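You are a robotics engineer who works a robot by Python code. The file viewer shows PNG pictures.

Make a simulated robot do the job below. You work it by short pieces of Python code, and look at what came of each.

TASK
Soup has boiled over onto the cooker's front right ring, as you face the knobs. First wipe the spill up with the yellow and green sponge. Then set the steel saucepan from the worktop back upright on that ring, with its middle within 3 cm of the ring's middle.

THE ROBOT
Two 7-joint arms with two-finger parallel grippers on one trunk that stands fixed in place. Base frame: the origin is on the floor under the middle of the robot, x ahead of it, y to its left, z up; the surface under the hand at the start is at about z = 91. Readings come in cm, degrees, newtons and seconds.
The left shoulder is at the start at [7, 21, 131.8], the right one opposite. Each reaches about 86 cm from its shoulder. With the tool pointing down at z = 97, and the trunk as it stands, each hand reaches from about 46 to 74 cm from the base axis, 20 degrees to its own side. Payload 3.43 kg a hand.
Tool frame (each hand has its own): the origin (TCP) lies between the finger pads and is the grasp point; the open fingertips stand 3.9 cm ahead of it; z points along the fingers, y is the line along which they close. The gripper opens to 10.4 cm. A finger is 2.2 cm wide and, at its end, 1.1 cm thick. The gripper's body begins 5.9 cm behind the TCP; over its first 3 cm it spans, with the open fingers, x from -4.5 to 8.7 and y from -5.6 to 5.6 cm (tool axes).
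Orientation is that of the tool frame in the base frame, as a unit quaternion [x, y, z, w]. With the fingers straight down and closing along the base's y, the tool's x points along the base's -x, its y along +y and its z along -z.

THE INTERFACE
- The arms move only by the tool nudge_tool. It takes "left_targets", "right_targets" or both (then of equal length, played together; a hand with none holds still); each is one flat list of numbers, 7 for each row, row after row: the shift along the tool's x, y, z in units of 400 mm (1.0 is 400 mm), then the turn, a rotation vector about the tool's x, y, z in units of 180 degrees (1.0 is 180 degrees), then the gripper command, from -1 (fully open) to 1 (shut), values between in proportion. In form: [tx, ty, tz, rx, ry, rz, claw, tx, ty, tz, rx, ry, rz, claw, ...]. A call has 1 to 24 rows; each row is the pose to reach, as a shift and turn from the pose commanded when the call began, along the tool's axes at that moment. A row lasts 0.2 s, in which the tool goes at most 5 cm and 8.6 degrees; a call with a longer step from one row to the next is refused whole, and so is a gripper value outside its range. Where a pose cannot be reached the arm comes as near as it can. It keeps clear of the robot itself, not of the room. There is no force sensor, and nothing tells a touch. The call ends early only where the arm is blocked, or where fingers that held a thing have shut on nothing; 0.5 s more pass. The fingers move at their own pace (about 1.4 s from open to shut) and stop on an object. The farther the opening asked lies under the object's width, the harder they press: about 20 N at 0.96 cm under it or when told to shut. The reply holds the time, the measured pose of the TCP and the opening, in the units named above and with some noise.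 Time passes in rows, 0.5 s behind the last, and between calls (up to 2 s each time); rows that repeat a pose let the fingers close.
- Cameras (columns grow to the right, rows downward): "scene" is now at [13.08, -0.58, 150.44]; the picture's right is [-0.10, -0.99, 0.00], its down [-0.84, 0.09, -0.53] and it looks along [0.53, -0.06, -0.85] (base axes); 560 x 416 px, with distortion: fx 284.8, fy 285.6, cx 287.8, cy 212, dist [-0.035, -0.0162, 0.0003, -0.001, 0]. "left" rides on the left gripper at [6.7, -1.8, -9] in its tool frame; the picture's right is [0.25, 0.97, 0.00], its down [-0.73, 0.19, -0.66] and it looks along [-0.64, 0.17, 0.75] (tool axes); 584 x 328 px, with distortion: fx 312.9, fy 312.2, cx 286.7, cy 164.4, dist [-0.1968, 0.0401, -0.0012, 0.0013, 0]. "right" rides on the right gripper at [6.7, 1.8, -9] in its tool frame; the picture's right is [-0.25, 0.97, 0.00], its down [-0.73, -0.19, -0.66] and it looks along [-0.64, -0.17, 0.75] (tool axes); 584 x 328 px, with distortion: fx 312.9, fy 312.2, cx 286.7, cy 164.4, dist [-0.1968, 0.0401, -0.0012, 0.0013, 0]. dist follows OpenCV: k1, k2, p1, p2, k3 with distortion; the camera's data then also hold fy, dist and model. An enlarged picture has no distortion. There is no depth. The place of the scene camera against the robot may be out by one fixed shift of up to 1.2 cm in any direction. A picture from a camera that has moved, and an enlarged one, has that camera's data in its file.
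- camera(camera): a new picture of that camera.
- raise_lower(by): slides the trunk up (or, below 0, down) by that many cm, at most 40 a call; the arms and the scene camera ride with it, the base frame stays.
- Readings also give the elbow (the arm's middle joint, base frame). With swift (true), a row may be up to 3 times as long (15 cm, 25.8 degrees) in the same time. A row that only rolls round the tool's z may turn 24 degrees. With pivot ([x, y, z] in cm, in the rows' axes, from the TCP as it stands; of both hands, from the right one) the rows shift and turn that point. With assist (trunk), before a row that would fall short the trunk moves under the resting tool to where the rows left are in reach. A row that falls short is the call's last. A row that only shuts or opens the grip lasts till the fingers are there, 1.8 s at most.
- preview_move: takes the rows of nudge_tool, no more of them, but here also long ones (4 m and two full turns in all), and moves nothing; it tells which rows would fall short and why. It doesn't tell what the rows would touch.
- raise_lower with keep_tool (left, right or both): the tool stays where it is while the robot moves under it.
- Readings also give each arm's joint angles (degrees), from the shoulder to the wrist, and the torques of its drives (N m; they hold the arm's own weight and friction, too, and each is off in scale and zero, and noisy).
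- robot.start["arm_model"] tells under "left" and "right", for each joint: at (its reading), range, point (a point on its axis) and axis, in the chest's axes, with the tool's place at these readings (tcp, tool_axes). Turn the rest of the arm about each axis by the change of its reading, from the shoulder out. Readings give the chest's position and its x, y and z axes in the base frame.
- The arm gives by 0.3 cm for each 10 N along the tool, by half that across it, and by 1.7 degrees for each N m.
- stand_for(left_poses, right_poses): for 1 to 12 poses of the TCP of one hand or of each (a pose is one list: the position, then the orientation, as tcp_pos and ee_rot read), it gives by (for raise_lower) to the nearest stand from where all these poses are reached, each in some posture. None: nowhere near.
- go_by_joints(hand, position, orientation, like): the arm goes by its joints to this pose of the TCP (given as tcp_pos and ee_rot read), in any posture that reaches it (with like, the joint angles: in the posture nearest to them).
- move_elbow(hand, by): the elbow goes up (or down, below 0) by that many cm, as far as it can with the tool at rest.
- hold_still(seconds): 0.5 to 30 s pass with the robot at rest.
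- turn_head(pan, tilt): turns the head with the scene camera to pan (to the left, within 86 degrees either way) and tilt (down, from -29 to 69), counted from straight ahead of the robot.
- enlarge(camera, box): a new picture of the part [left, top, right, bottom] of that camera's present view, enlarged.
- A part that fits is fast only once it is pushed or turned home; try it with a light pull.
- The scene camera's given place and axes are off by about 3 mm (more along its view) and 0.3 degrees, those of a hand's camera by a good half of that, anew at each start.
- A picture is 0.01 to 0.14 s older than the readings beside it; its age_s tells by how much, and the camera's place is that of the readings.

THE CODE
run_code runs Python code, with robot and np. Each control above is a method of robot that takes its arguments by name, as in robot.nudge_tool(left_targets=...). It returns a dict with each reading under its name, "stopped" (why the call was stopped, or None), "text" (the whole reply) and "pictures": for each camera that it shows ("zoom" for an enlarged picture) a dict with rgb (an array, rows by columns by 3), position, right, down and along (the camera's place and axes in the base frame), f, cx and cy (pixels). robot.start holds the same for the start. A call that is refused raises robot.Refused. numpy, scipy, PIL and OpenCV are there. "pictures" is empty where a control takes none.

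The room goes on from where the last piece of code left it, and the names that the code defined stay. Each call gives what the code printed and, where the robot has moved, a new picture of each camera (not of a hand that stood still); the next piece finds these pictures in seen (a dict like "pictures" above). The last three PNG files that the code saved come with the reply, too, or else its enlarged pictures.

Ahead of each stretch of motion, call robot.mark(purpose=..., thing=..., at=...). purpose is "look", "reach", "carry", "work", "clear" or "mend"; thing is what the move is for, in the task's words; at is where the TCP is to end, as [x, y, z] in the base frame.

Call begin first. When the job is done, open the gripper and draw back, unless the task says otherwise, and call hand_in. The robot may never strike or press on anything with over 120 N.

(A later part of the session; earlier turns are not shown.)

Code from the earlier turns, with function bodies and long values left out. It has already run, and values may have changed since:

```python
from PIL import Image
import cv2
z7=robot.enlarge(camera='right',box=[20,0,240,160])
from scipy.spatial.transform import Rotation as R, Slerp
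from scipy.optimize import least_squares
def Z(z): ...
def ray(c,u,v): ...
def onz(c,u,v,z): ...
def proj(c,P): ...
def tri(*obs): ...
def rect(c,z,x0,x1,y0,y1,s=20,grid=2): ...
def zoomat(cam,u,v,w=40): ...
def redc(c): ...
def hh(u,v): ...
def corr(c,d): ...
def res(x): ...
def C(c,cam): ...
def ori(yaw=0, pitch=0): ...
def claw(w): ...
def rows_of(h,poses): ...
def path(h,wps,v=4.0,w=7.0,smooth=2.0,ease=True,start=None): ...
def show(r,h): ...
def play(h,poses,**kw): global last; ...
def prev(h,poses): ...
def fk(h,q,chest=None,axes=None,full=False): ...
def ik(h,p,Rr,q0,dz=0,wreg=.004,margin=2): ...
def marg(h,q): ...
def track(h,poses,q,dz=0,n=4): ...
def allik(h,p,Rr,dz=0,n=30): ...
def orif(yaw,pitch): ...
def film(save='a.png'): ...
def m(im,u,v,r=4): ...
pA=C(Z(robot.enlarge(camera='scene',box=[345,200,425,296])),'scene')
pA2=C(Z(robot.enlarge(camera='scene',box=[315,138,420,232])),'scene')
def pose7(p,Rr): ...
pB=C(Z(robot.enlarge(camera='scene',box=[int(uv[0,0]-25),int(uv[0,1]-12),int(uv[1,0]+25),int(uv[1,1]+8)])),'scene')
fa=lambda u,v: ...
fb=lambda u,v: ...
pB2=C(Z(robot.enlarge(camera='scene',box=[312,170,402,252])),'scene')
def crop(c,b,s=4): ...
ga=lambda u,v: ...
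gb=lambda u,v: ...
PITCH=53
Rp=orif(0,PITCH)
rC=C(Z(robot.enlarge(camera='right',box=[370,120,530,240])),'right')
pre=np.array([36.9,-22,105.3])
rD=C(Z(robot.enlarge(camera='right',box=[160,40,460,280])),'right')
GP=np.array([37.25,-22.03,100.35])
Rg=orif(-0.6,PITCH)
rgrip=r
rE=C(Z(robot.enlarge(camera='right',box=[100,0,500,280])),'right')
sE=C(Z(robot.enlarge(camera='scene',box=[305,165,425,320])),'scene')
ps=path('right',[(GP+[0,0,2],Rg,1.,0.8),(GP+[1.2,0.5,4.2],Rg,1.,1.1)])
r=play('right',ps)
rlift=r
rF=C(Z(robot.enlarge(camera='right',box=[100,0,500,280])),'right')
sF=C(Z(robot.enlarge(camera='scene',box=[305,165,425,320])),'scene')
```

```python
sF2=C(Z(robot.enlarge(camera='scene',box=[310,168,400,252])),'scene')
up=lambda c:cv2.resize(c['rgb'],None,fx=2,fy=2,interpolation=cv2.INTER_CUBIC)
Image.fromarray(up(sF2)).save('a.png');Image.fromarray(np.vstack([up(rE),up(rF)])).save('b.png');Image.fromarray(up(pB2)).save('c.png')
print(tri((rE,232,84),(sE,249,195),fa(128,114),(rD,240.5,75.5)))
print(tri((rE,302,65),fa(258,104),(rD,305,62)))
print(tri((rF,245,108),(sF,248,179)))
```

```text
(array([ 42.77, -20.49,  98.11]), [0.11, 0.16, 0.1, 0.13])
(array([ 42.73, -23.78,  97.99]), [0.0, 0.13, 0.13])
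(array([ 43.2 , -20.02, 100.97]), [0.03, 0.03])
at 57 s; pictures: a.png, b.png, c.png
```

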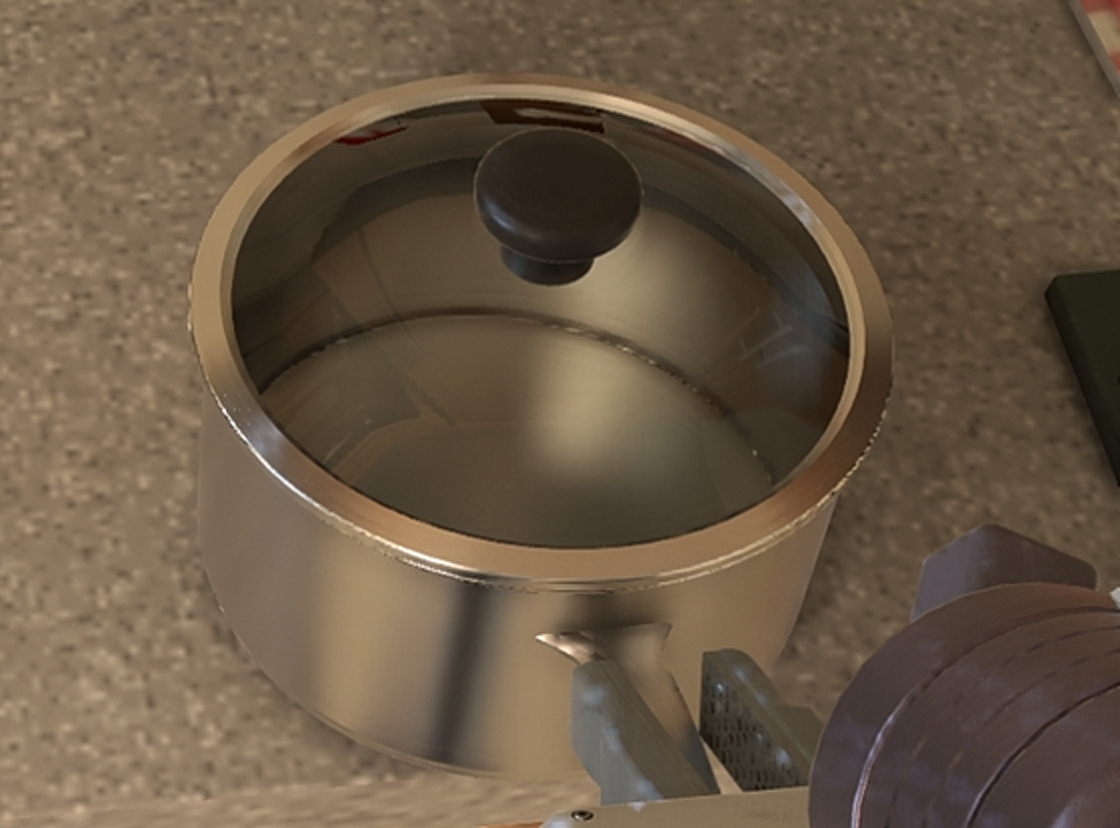

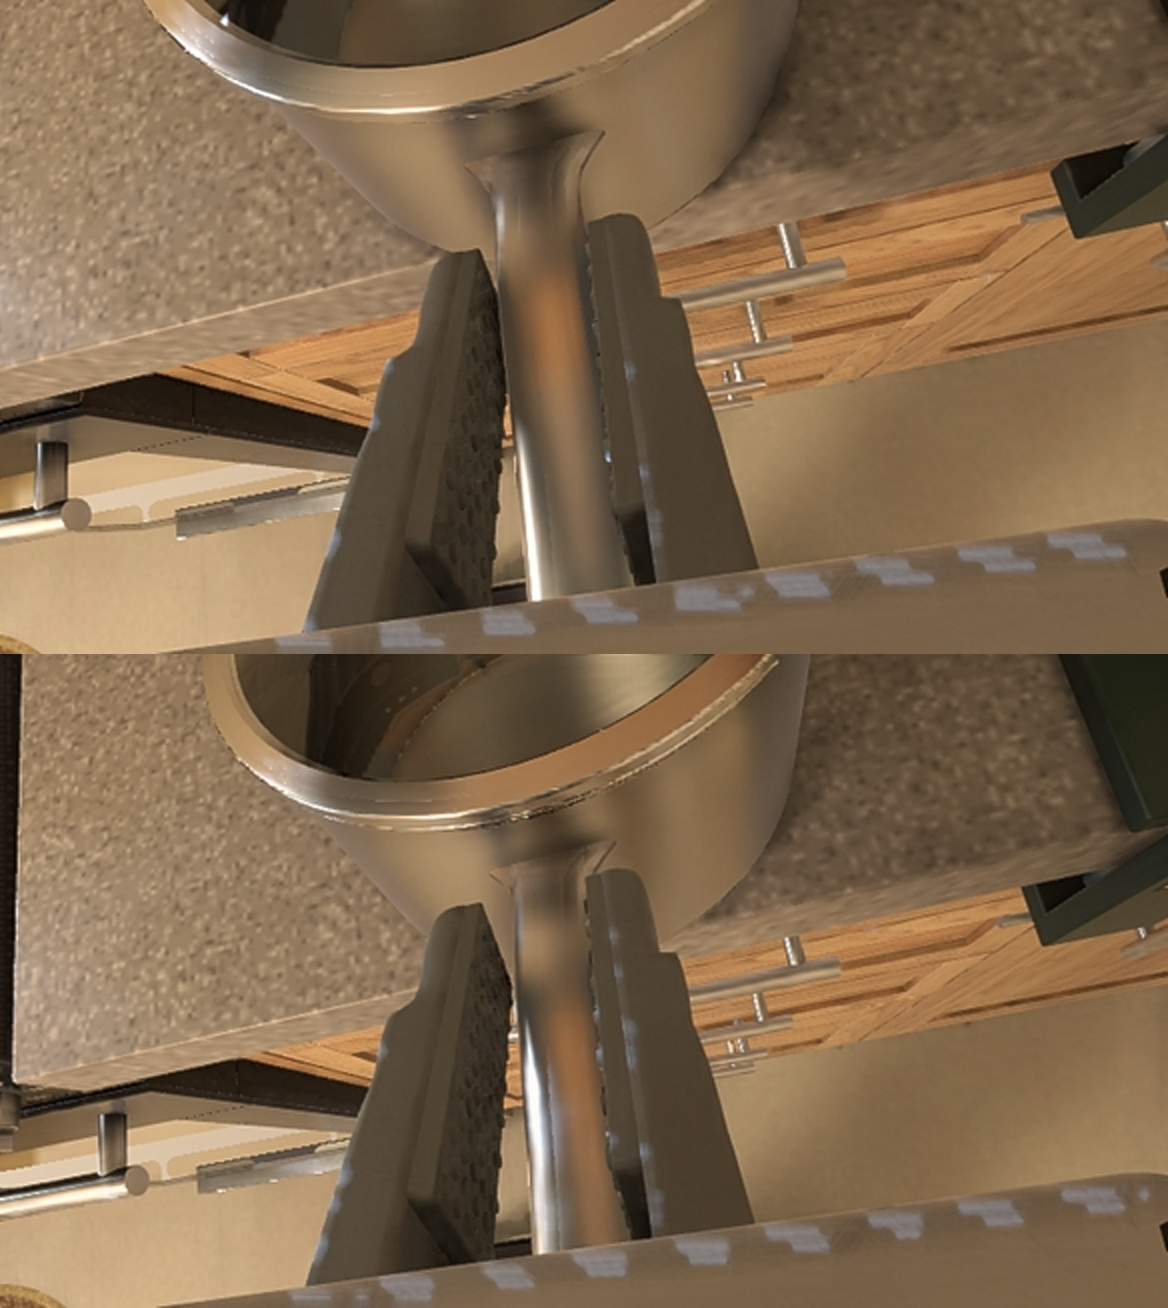

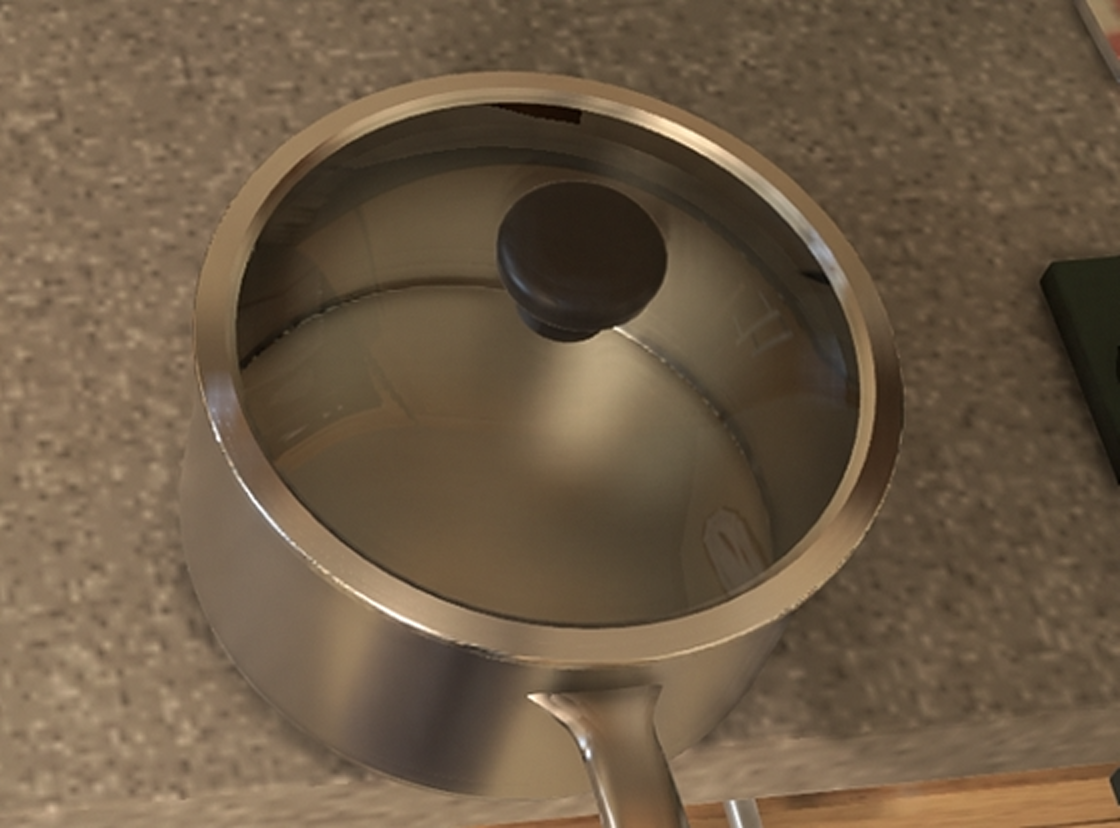

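```python
# pan frame: origin bottom centre
P0=np.array([51.1,-22.1,91.])
kn=tri((pB2,*hh(585,243)),(C(Z(z7),'right'),272,219));print(kn)
MP=dict(rl=np.array([42.77,-20.49,98.05])-P0,rr=np.array([42.75,-23.78,98.05])-P0,knob=np.array([0,0,kn[0][2]-91]))
th=np.linspace(0,2*np.pi,721)
def circ(r_,z_): return np.stack([r_*np.cos(th),r_*np.sin(th),np.full_like(th,z_)],1)
RIM=circ(8.8,9.9)
def fitpan(pts,rims,x0):
    def f(x):
        Rr=R.from_euler('xyz',x[3:],degrees=True);o=[]
        for n,c,u,v in pts:
            oo,d=ray(c,u,v);o+=list(np.cross(x[:3]+Rr.apply(MP[n])-oo,d))
        for c,uvs in rims:
            for u,v in uvs:
                oo,d=ray(c,u,v);oo=Rr.inv().apply(oo-x[:3]);d=Rr.inv().apply(d);p=oo+d*(9.9-oo[2])/d[2]
                o.append(np.hypot(p[0],p[1])-8.8)
        return np.array(o)
    s=least_squares(f,x0);return s.x,np.abs(s.fun).max()
H=lambda L:[hh(*p) for p in L]
print('before',fitpan([('rl',pB2,*hh(528,696)),('rr',pB2,*hh(662,686)),('knob',pB2,*hh(585,243)),('rl',rE,*hh(464,166)),('rr',rE,*hh(605,129))],
 [(pB2,H([(500,71),(300,136),(193,320),(240,490),(400,625),(600,669),(800,608),(904,410),(850,240),(700,117)])),(rE,H([(160,3),(270,90),(420,121),(600,76),(700,10)]))],np.r_[P0,0,0,0]))
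xF,e=fitpan([('rl',sF2,*hh(535,638)),('rr',sF2,*hh(671,623)),('knob',sF2,*hh(559,180)),('rl',rF,*hh(490,870-654)),('rr',rF,*hh(617,841-654))],
 [(sF2,H([(500,73),(300,124),(189,300),(250,452),(400,560),(570,592),(760,553),(892,350),(830,208),(700,111)])),(rF,H([(203,10),(240,112),(330,166),(430,178),(600,138),(700,80),(778,8)]))],np.r_[P0,0,0,0]);print('now',xF,e)
RF=R.from_euler('xyz',xF[3:],degrees=True)
B=xF[:3]+RF.apply(circ(7.8,0));print('lowest',B[B[:,2].argmin()])
def tool(r): return np.array(r['right_tcp_pos']),R.from_quat(r['right_ee_rot'])
HL=np.array([[41,-22.07,98.6],[39,-22.05,99.0],[36,-22,99.2],[32,-21.95,99.4],[28,-21.9,99.9],[25.5,-21.9,100.1]])-P0
tp,tR=tool(rgrip);print(tR.inv().apply(P0+HL-tp))
tp,tR=tool(rlift);print(tR.inv().apply(xF[:3]+RF.apply(HL)-tp))
t,Rt,pts,axs=fk('right',rlift['right_joint angles'],rlift['chest position'],full=True)
print('tau per N down at COM',np.cross(axs,(xF[:3]+RF.apply([-1.5,0,5])-pts)/100)[:,2].round(3), 'at tcp',np.cross(axs,(t-pts)/100)[:,2].round(3))
print(np.array(rlift['right_joint torques'])-[12.52, 2.1, 3.02, 2.61, 0.3, -1.2, 0.32])
```

```text
(array([ 51.12, -22.15, 105.3 ]), [0.13, 0.13])
before (array([ 51.59, -22.43,  90.78,  -0.82,  -2.37,  -1.48]), np.float64(0.320124138975757))
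now [ 50.88 -21.85  92.15  -1.74   6.38  -0.51] 0.3531594167966823
lowest [ 58.38 -19.9   91.26]
[[ 0.8  -0.08  3.95]
 [-0.08 -0.08  2.11]
 [-1.72 -0.1  -0.41]
 [-3.96 -0.11 -3.73]
 [-5.97 -0.12 -7.23]
 [-7.31 -0.09 -9.34]]
[[-0.86 -0.27  4.82]
 [-1.55 -0.31  2.9 ]
 [-2.93 -0.36  0.23]
 [-4.82 -0.42 -3.3 ]
 [-6.46 -0.49 -6.99]
 [-7.58 -0.49 -9.23]]
tau per N down at COM [ 0.43  0.    0.27  0.06  0.   -0.28  0.  ] at tcp [ 0.31  0.    0.19  0.11  0.   -0.16  0.  ]
[ 3.87  0.27  2.5   1.14 -0.05 -1.52 -0.04]
at 57 s; pictures: none, as the robot has not moved
```

```python
inner_b=[(pB2,H([(250,420),(300,504),(400,580),(500,618),(600,629),(700,614),(780,568)])),(rE,H([(222,22),(300,57),(380,68),(460,62),(540,38),(600,10)])),(rD,H([(270,25),(350,69),(430,80),(520,70),(600,42),(660,10)]))]
outer_b=[(pB2,H([(500,71),(300,136),(193,320),(904,410),(850,240),(700,117)]))]
def cres(obs,r_,z_,x):
    Rr=R.from_euler('xyz',x[3:],degrees=True);o=[]
    for c,uvs in obs:
        for u,v in uvs:
            oo,d=ray(c,u,v);oo=Rr.inv().apply(oo-x[:3]);d=Rr.inv().apply(d);p=oo+d*(z_-oo[2])/d[2]
            o.append(np.hypot(p[0],p[1])-r_)
    return np.array(o)
from scipy.ndimage import map_coordinates,gaussian_filter
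def snap(c,x,r_,z_,angs,sign,w=8):
    Rr=R.from_euler('xyz',x[3:],degrees=True);g=gaussian_filter(c['rgb'].astype(float).mean(2),.8);out=[]
    for a in np.radians(angs):
        uv=proj(c,x[:3]+Rr.apply([[r_*np.cos(a),r_*np.sin(a),z_],[r_*np.cos(a+.01),r_*np.sin(a+.01),z_],[(r_+.1)*np.cos(a),(r_+.1)*np.sin(a),z_]]))
        t=uv[1]-uv[0];n=np.array([t[1],-t[0]])/np.linalg.norm(t);n*=np.sign(n@(uv[2]-uv[0]))
        s=np.arange(-w,w,.25);P=uv[0]+s[:,None]*n
        if P.min()<1 or P[:,0].max()>g.shape[1]-2 or P[:,1].max()>g.shape[0]-2: continue
        v=map_coordinates(g,[P[:,1],P[:,0]],order=1);k=np.argmax(sign*np.gradient(gaussian_filter(v,2)));out.append(tuple(P[k]))
    return out
xb=np.r_[P0,0,0,0]
s=least_squares(lambda p:cres(inner_b,p[0],p[1],xb),[7.9,10.3]);print(s.x,np.abs(s.fun).max())
ib=[(c,snap(c,xb,*s.x,np.arange(100,250,5),1)) for c in (pB2,pA2,rE,rD,C(Z(z7),'right'))]
s=least_squares(lambda p:cres(ib,p[0],p[1],np.r_[p[2],p[3],91,0,0,0]),[*s.x,51.1,-22.1],loss='soft_l1',f_scale=.05);print(s.x,np.median(np.abs(s.fun)))
RI,ZI=s.x[:2];P0=np.r_[s.x[2:],91.]
MP=dict(rl=np.array([42.77,-20.49,98.05])-P0,rr=np.array([42.75,-23.78,98.05])-P0,knob=kn[0]-P0)
def fit2(pts,cs,x0):
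    x=x0
    for it in range(3):
        ob=[(c,snap(c,x,RI,ZI,np.arange(100,250,5),1,w=w_ if it==0 else 6)) if man is None or it>0 else (c,man) for c,man,w_ in cs]
        def f(x):
            Rr=R.from_euler('xyz',x[3:],degrees=True);o=[]
            for n,c,u,v in pts:
                oo,d=ray(c,u,v);o+=list(2*np.cross(x[:3]+Rr.apply(MP[n])-oo,d))
            return np.r_[o,cres(ob,RI,ZI,x)]
        s=least_squares(f,x,loss='soft_l1',f_scale=.15);x=s.x
    return x,np.median(np.abs(s.fun)),np.abs(s.fun[:3*len(pts)]).max()/2
xE=fit2([('rl',pB2,*hh(528,696)),('rr',pB2,*hh(662,686)),('knob',pB2,*hh(585,243)),('rl',rE,*hh(464,166)),('rr',rE,*hh(605,129))],[(pB2,None,8),(rE,None,8)],np.r_[P0,0,0,0]);print(xE);xE=xE[0]
xF=fit2([('rl',sF2,*hh(535,638)),('rr',sF2,*hh(671,623)),('knob',sF2,*hh(559,180)),('rl',rF,*hh(490,870-654)),('rr',rF,*hh(617,841-654))],[(sF2,H([(240,350),(300,452),(400,513),(560,549),(700,529),(800,462)]),8),(rF,H([(240,30),(300,104),(400,128),(500,113),(600,77),(680,27)]),8)],xF);print(xF);xF=xF[0]
RF=R.from_euler('xyz',xF[3:],degrees=True)
B=xF[:3]+RF.apply(circ(7.8,0));print('lowest',B[B[:,2].argmin()])
HL=np.array([[41,-22.07,98.6],[39,-22.05,99.0],[36,-22,99.2],[32,-21.95,99.4],[28,-21.9,99.9],[25.5,-21.9,100.1]])-P0
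tp,tR=tool(rlift);print(tR.inv().apply(xF[:3]+RF.apply(HL)-tp))
def overlay(c,x):
    im=up(c).copy();Rr=R.from_euler('xyz',x[3:],degrees=True)
    for P in (circ(RI,ZI)[::10],circ(8.1,0.3)[::10],HL,np.array(list(MP.values()))):
        for uv in proj(c,x[:3]+Rr.apply(P)): cv2.circle(im,tuple(int(round(t)) for t in uv*2+.5),2,(0,255,0),-1)
    return im
Image.fromarray(overlay(sF,xF)).save('a.png');Image.fromarray(overlay(rF,xF)).save('b.png')
```

```text
[7.84 9.52] 0.2664796969117118
[  7.84   9.62  51.1  -22.17] 0.048394523750973306
(array([ 51.24, -22.2 ,  90.99,  -0.02,  -0.5 ,  -0.5 ]), np.float64(0.046419326415684914), np.float64(0.09238264600569224))
(array([ 50.42, -21.76,  92.2 ,  -1.23,   9.91,  -0.12]), np.float64(0.03713463536183756), np.float64(0.10710389792502983))
lowest [ 58.04 -20.83  90.85]
[[-0.33 -0.3   4.52]
 [-0.9  -0.31  2.56]
 [-2.11 -0.35 -0.19]
 [-3.79 -0.38 -3.83]
 [-5.19 -0.41 -7.61]
 [-6.17 -0.4  -9.92]]
at 57 s; pictures: a.png, b.png
```

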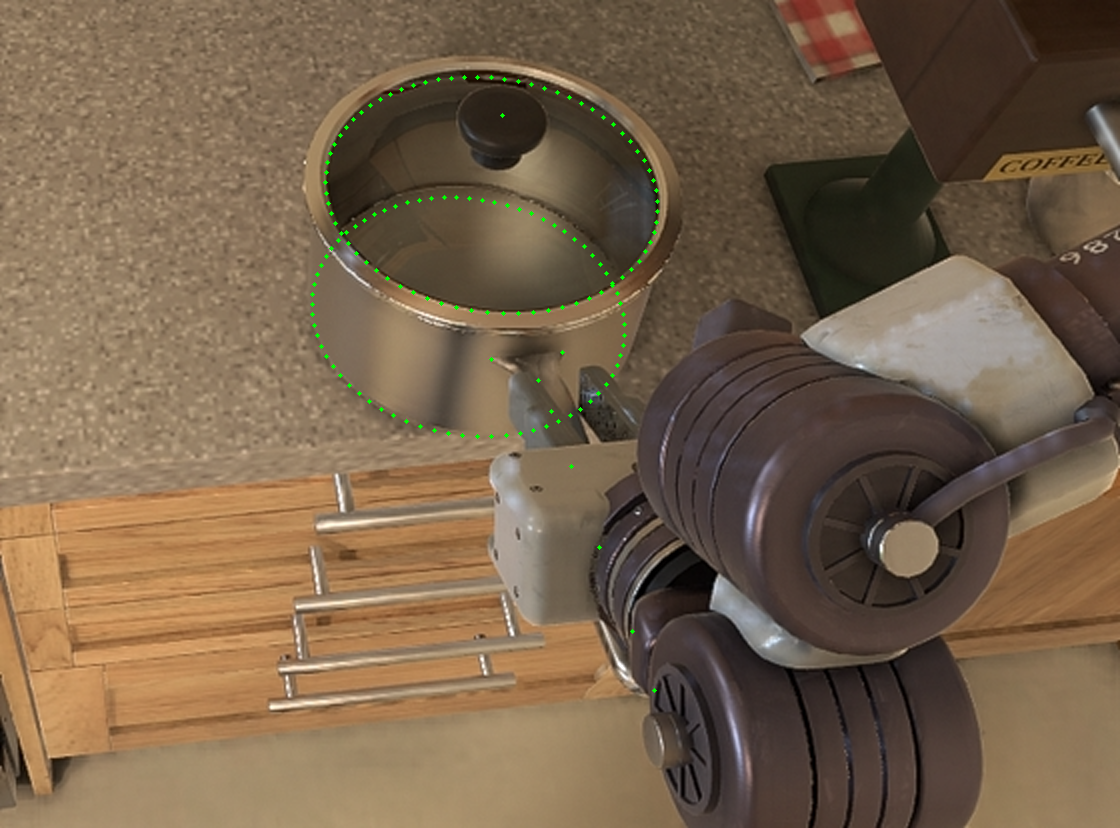

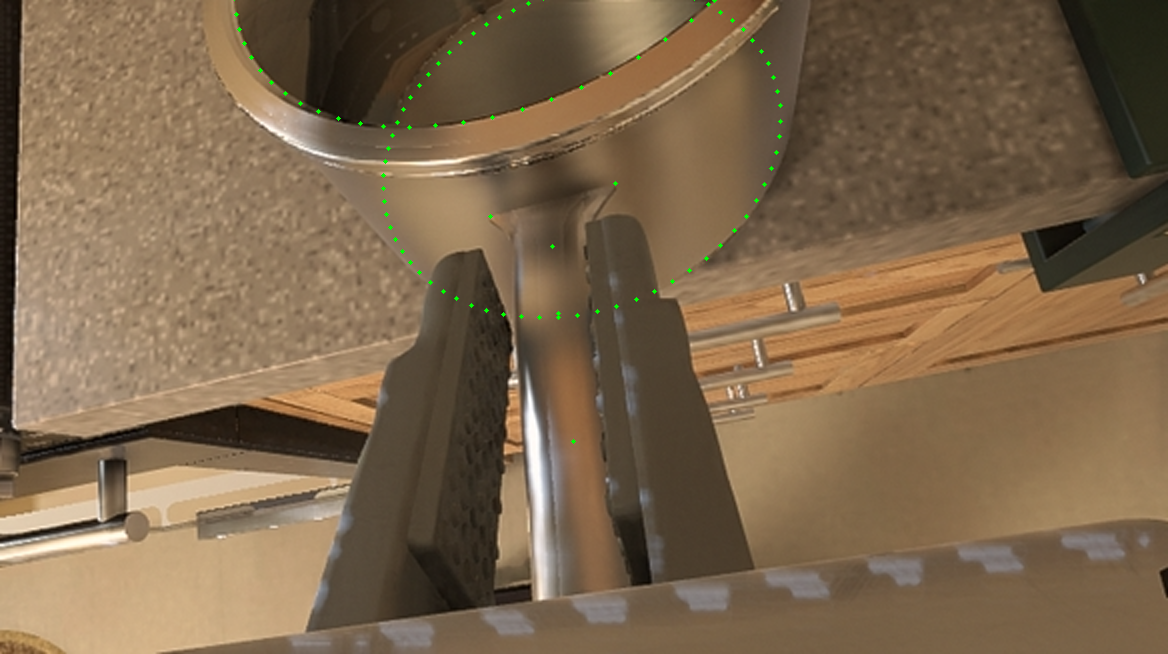

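```python
T=[]
for i in range(12):
    r=robot.camera(camera='right')
    if 'right_joint torques' in r: T.append(r['right_joint torques'])
print(r.keys());T=np.array(T);print(T.mean(0),T.std(0))
def wrench(r,dtau,sig=np.array([.4,.35,.35,.25,.12,.15,.08])):
    t,Rt,pts,axs=fk('right',r['right_joint angles'],r['chest position'],full=True)
    Jv=np.cross(axs,(t-pts)/100);A=np.c_[Jv[:,0],Jv[:,2],-axs[:,1]]/sig[:,None]
    s=np.linalg.lstsq(A,dtau/sig,rcond=None)[0];print(A*sig[:,None]);return s,np.sqrt(np.diag(np.linalg.inv(A.T@A))),(A@s*sig-dtau)
print(wrench(rlift,T.mean(0)-[12.52, 2.1, 3.02, 2.61, 0.3, -1.2, 0.32]))
z=robot.enlarge(camera='scene',box=[345,225,400,270]);Image.fromarray(up(Z(z))).save('a.png')
z=robot.enlarge(camera='scene',box=[350,270,405,320]);Image.fromarray(overlay(C(Z(z),'scene'),xF)).save('b.png')
z=robot.enlarge(camera='right',box=[220,50,360,170]);Image.fromarray(up(Z(z))).save('c.png')
```

```text
dict_keys(['stopped', 'text', 'taken', 'pictures'])
code41:6: RuntimeWarning: Mean of empty slice.
  print(r.keys());T=np.array(T);print(T.mean(0),T.std(0))
numpy/_core/_methods.py:144: RuntimeWarning: invalid value encountered in scalar divide
  ret = ret.dtype.type(ret / rcount)
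numpy/_core/_methods.py:222: RuntimeWarning: Degrees of freedom <= 0 for slice
  ret = _var(a, axis=axis, dtype=dtype, out=out, ddof=ddof,
numpy/_core/_methods.py:180: RuntimeWarning: invalid value encountered in divide
  arrmean = um.true_divide(arrmean, div, out=arrmean,
numpy/_core/_methods.py:214: RuntimeWarning: invalid value encountered in scalar divide
  ret = ret.dtype.type(ret / rcount)
nan nan
code41:11: RuntimeWarning: Mean of empty slice.
  print(wrench(rlift,T.mean(0)-[12.52, 2.1, 3.02, 2.61, 0.3, -1.2, 0.32]))
[[ 0.39  0.31  1.  ]
 [-0.01  0.    0.  ]
 [ 0.25  0.19  0.64]
 [-0.23  0.11 -0.43]
 [ 0.    0.    0.  ]
 [-0.12 -0.16 -1.  ]
 [ 0.    0.    0.01]]
(array([nan, nan, nan]), array([1.03, 1.19, 0.33]), array([nan, nan, nan, nan, nan, nan, nan]))
at 57 s; pictures: a.png, b.png, c.png
```

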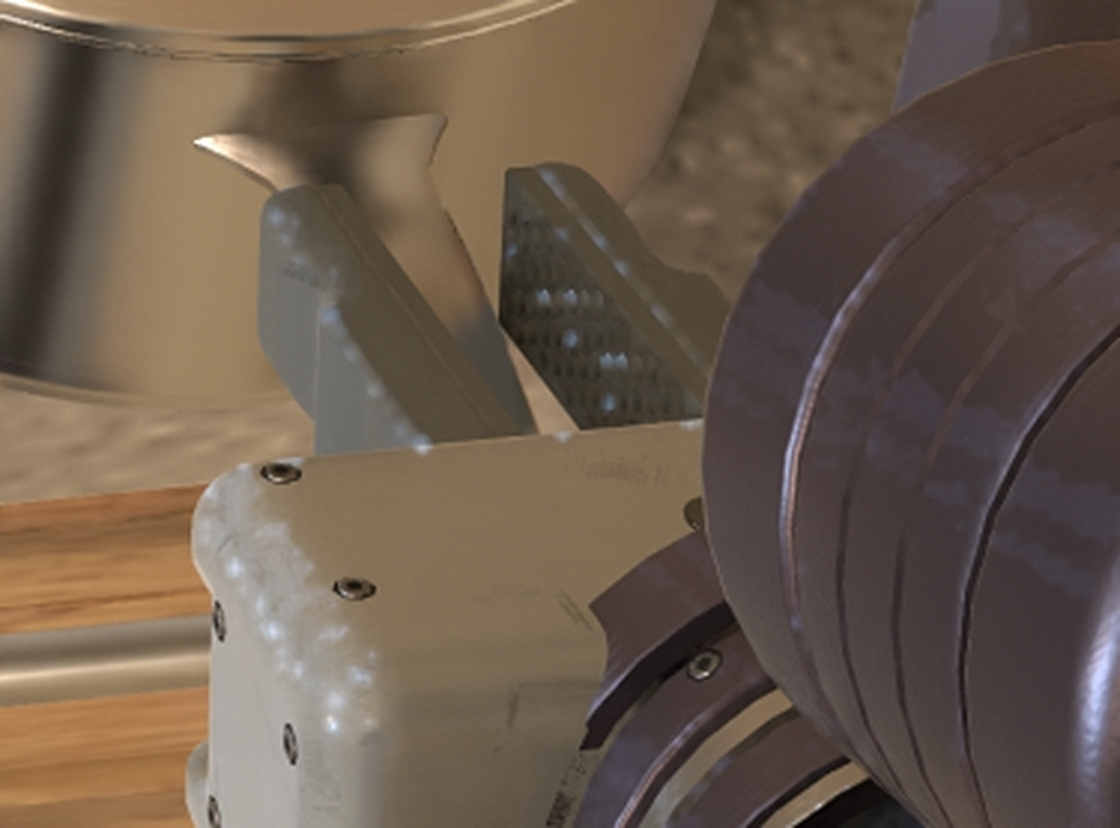

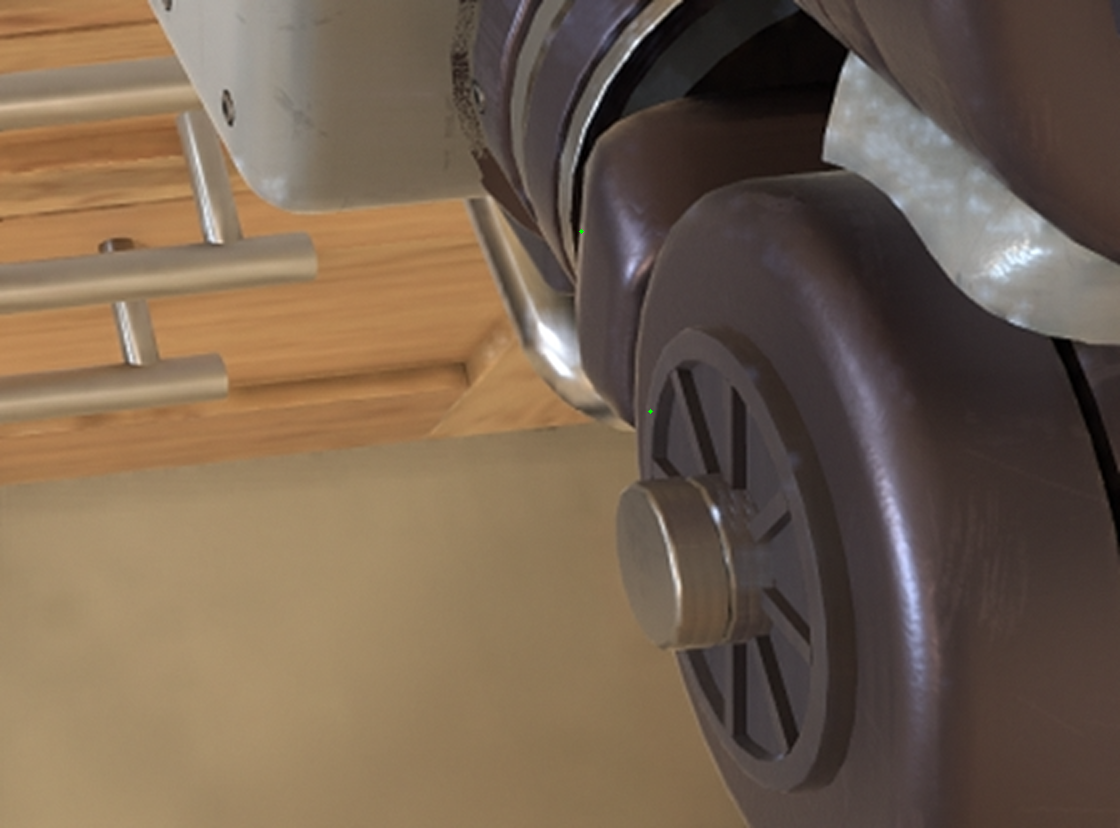

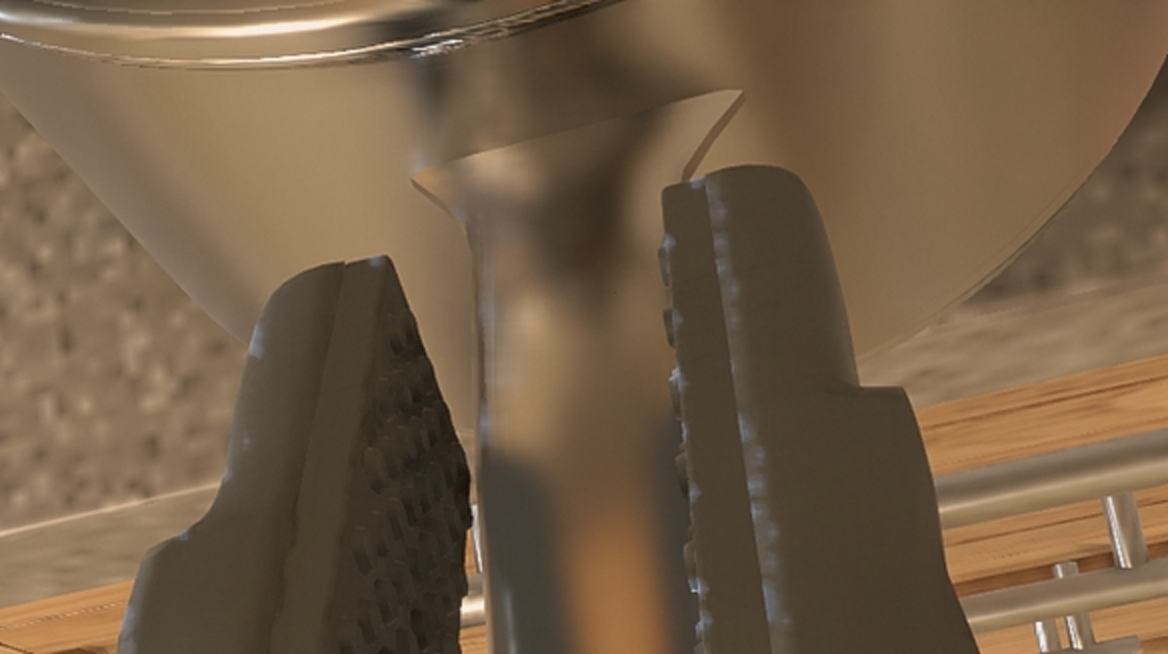

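```python
for base in ([12.52, 2.1, 3.02, 2.61, 0.3, -1.2, 0.32],[12.75,2.3,2.95,2.7,0.2,-1.0,0.3]):
    print(wrench(rlift,np.array(rlift['right_joint torques'])-base))
r=robot.preview_move(right_targets=[0,0,0,0,0,0,1]);print(r.keys(),r['text'])
# side view of the left gripper for the body's true shape
z=robot.enlarge(camera='scene',box=[0,105,85,205]);c=C(Z(z),'scene');im=up(c).copy()
p=np.array(rlift['left_tcp_pos']);Rm=R.from_quat(rlift['left_ee_rot'])
for uv in proj(c,p+Rm.apply([[x_,-5.6,z_] for x_ in(-4.5,-2,0,2) for z_ in(-5.9,-8.9)])): cv2.circle(im,tuple(int(round(t)) for t in uv*2+.5),3,(0,255,0),-1)
Image.fromarray(im).save('a.png')
z=robot.enlarge(camera='scene',box=[340,225,460,335]);c=C(Z(z),'scene');im=overlay(c,xF)
p,Rm=tool(rlift)
for uv in proj(c,p+Rm.apply([[x_,-5.6,z_] for x_ in(-4.5,-2,0,2) for z_ in(-5.9,-8.9)])): cv2.circle(im,tuple(int(round(t)) for t in uv*2+.5),3,(255,0,255),-1)
Image.fromarray(im).save('b.png')
```

```text
[[ 0.39  0.31  1.  ]
 [-0.01  0.    0.  ]
 [ 0.25  0.19  0.64]
 [-0.23  0.11 -0.43]
 [ 0.    0.    0.  ]
 [-0.12 -0.16 -1.  ]
 [ 0.    0.    0.01]]
(array([ 2.1 , 12.09, -0.65]), array([1.03, 1.19, 0.33]), array([ 0.04, -0.25, -0.05,  0.  ,  0.05,  0.  ,  0.04]))
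[[ 0.39  0.31  1.  ]
 [-0.01  0.    0.  ]
 [ 0.25  0.19  0.64]
 [-0.23  0.11 -0.43]
 [ 0.    0.    0.  ]
 [-0.12 -0.16 -1.  ]
 [ 0.    0.    0.01]]
(array([ 1.38, 11.31, -0.24]), array([1.03, 1.19, 0.33]), array([ 0.16, -0.05, -0.19, -0.  , -0.04, -0.  ,  0.02]))
dict_keys(['stopped', 'text', 'every row is in reach', 'pictures']) every row is in reach
at 57 s; pictures: scene, a.png, b.png
```

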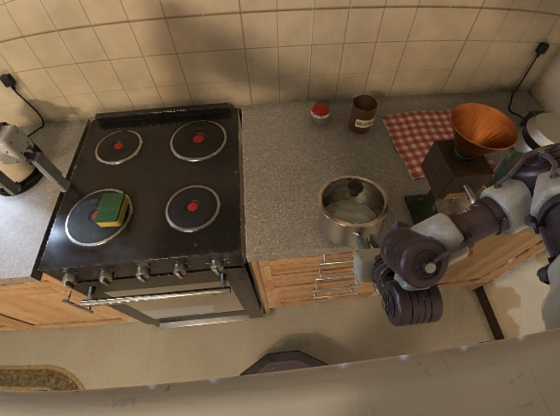

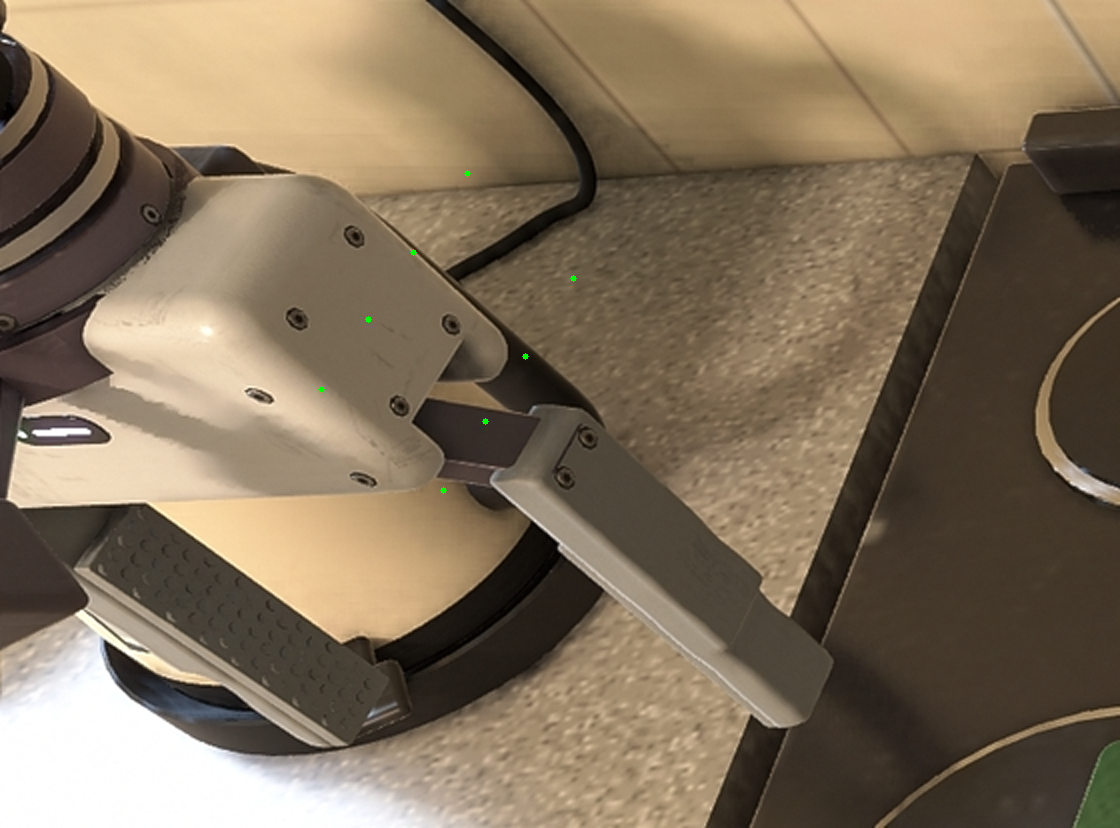

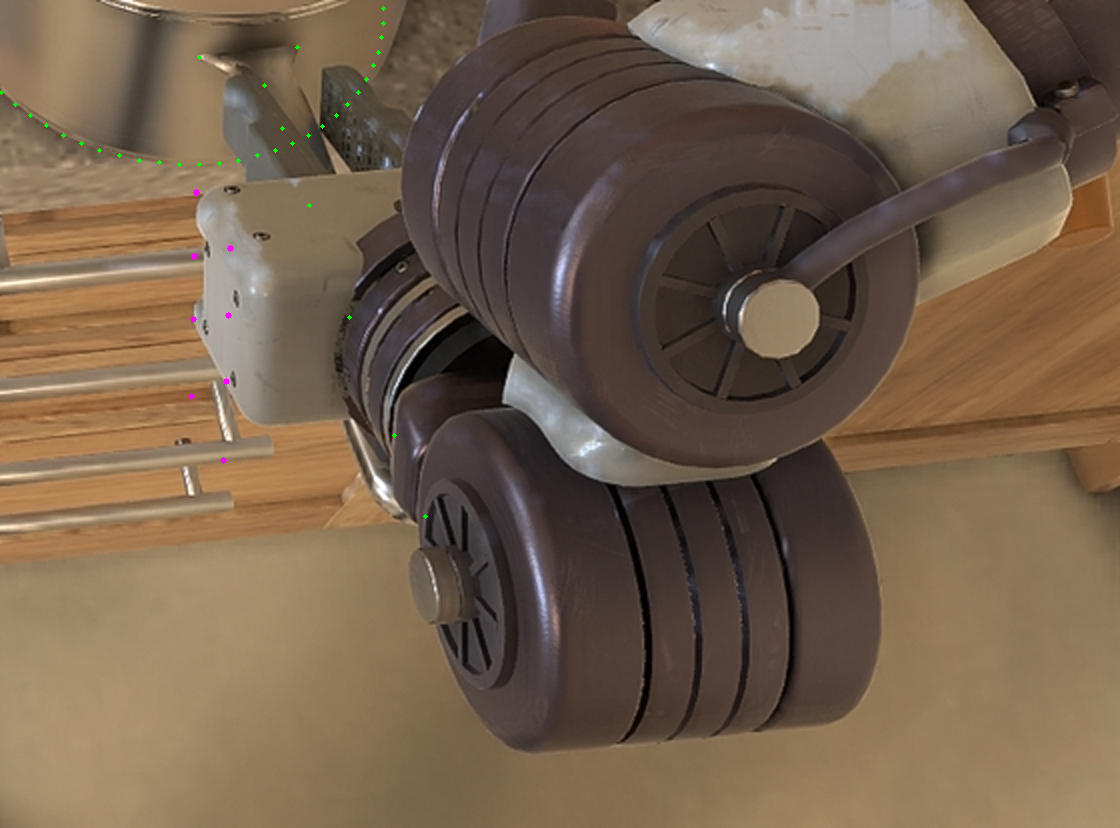

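```python
def rel_pan(r,x):
    tp,tR=tool(r);return tR.inv().apply(x[:3]-tp),tR.inv()*R.from_euler('xyz',x[3:],degrees=True)
REL=rel_pan(rlift,xF)
def tool_for(p,pitch=0,yaw=0,roll=0):
    Rpan=R.from_euler('xyz',[roll,pitch,yaw],degrees=True);tR=Rpan*REL[1].inv()
    return np.array(p,float)-tR.apply(REL[0]),tR,1.
q=np.array(rlift['right_joint angles'])
for a in (([51.2,-21.5,92.45],4,0,-1.2),([51.5,-21.5,92.2],2,0,-1.2),([52,-21,92],0,0,-1.2)):
    p,Rr,_=tool_for(*a);print(p,ik('right',p,Rr,q,12.05,margin=1));prev('right',[(p,Rr,1.)])
```

```text
[ 37.98 -21.51 103.38] (array([  62.66,   36.27, -127.33,  130.18,  -66.03, -108.94,    5.86]), np.float64(0.0016721024499497775))
every row is in reach
[ 37.9  -21.51 102.66] (array([  61.42,   34.75, -128.98,  127.72,  -66.45, -111.93,    8.47]), np.float64(0.0021398496535906778))
every row is in reach
[ 38.05 -21.01 101.98] (array([  61.62,   31.88, -132.4 ,  125.15,  -63.26, -114.  ,    9.33]), np.float64(0.005854295041584878))
every row is in reach
at 57 s; pictures: scene
```

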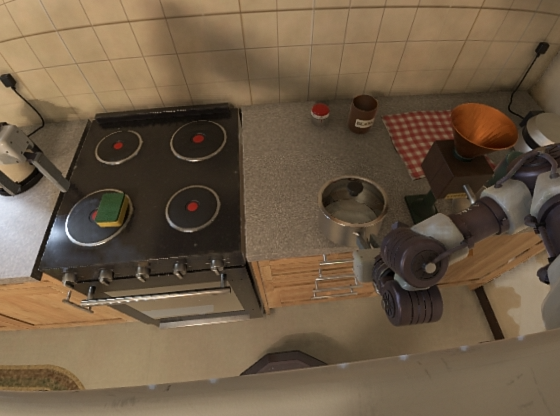

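```python
robot.mark(purpose='carry',thing='steel saucepan',at=[49,15.2,102])
r=play('right',path('right',[tool_for([51.7,-21.3,92.5],2,0,-1.2)],v=0.5,w=1.5));rG=r
def panviews(r):
    tp,tR=tool(r);c=C(robot.camera(camera='scene')['pictures']['scene'],'scene')
    x=np.r_[tp+tR.apply(REL[0]),(tR*REL[1]).as_euler('xyz',degrees=True)]
    u,v=proj(c,x[:3]+[0,0,8])[0]
    s_=C(Z(robot.enlarge(camera='scene',box=[int(u-46),int(v-42),int(u+46),int(v+44)])),'scene')
    r_=C(Z(robot.enlarge(camera='right',box=[100,0,500,280])),'right')
    Image.fromarray(overlay(s_,x)).save('a.png');Image.fromarray(np.vstack([up(rF),overlay(r_,x)])).save('b.png')
    return x,s_,r_
xG,sG,hG=panviews(r);print(xG)
z=robot.enlarge(camera='right',box=[220,50,360,170]);Image.fromarray(up(Z(z))).save('c.png')
```

```text
clock: 57.9
left_tcp_pos: [51.87, 46.04, 120.4]
left_ee_rot: [0.028, 1.0, -0.003, -0.001]
left_opening: 10.31
left_joint angles: [112.9, 53.8, -124.0, 77.8, -77.9, 16.3, 108.7]
left_joint torques: [17.17, -6.01, 6.73, -2.67, 0.13, 0.02, -0.06]
left_elbow: [28.91, 48.22, 151.34]
right_tcp_pos: [38.18, -21.19, 103.36]
right_ee_rot: [0.87, -0.002, 0.493, 0.0]
right_opening: 0.0
right_joint angles: [61.8, 36.3, -126.9, 130.2, -66.2, -110.4, 5.9]
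right_joint torques: [13.98, 2.06, 2.96, 2.57, 0.06, -1.07, 0.38]
right_elbow: [32.74, -39.97, 128.51]
right joints allow a turn about the tool's z of: [160.0, -180.0]
trunk travel left (down, up): [-93.5, 0.5]
chest position: [0.39, 0.06, 143.87]
chest axes: [[1.0, 0.0001, -0.0034], [-0.0001, 1.0, -0.0011], [0.0034, 0.0011, 1.0]]
head pan, tilt: [-5.9, 57.8]
stopped in row 6 (right hand): the held thing left the tool; the commanded pose is now the measured one
stopped stopped in row 6 (right hand): the held thing left the tool; the commanded pose is now the measured one t 57.9 pos [38.18, -21.19, 103.36] cmd [ 38.18 -21.19 103.36] roterr [0. 0. 0.] open 0.0
 q [61.8, 36.3, -126.9, 130.2, -66.2, -110.4, 5.9] tau [13.98, 2.06, 2.96, 2.57, 0.06, -1.07, 0.38] chest [0.39, 0.06, 143.87]
[ 51.52 -21.11  92.57  -1.     3.4    0.17]
at 58 s; pictures: scene, right, a.png, b.png, c.png
```

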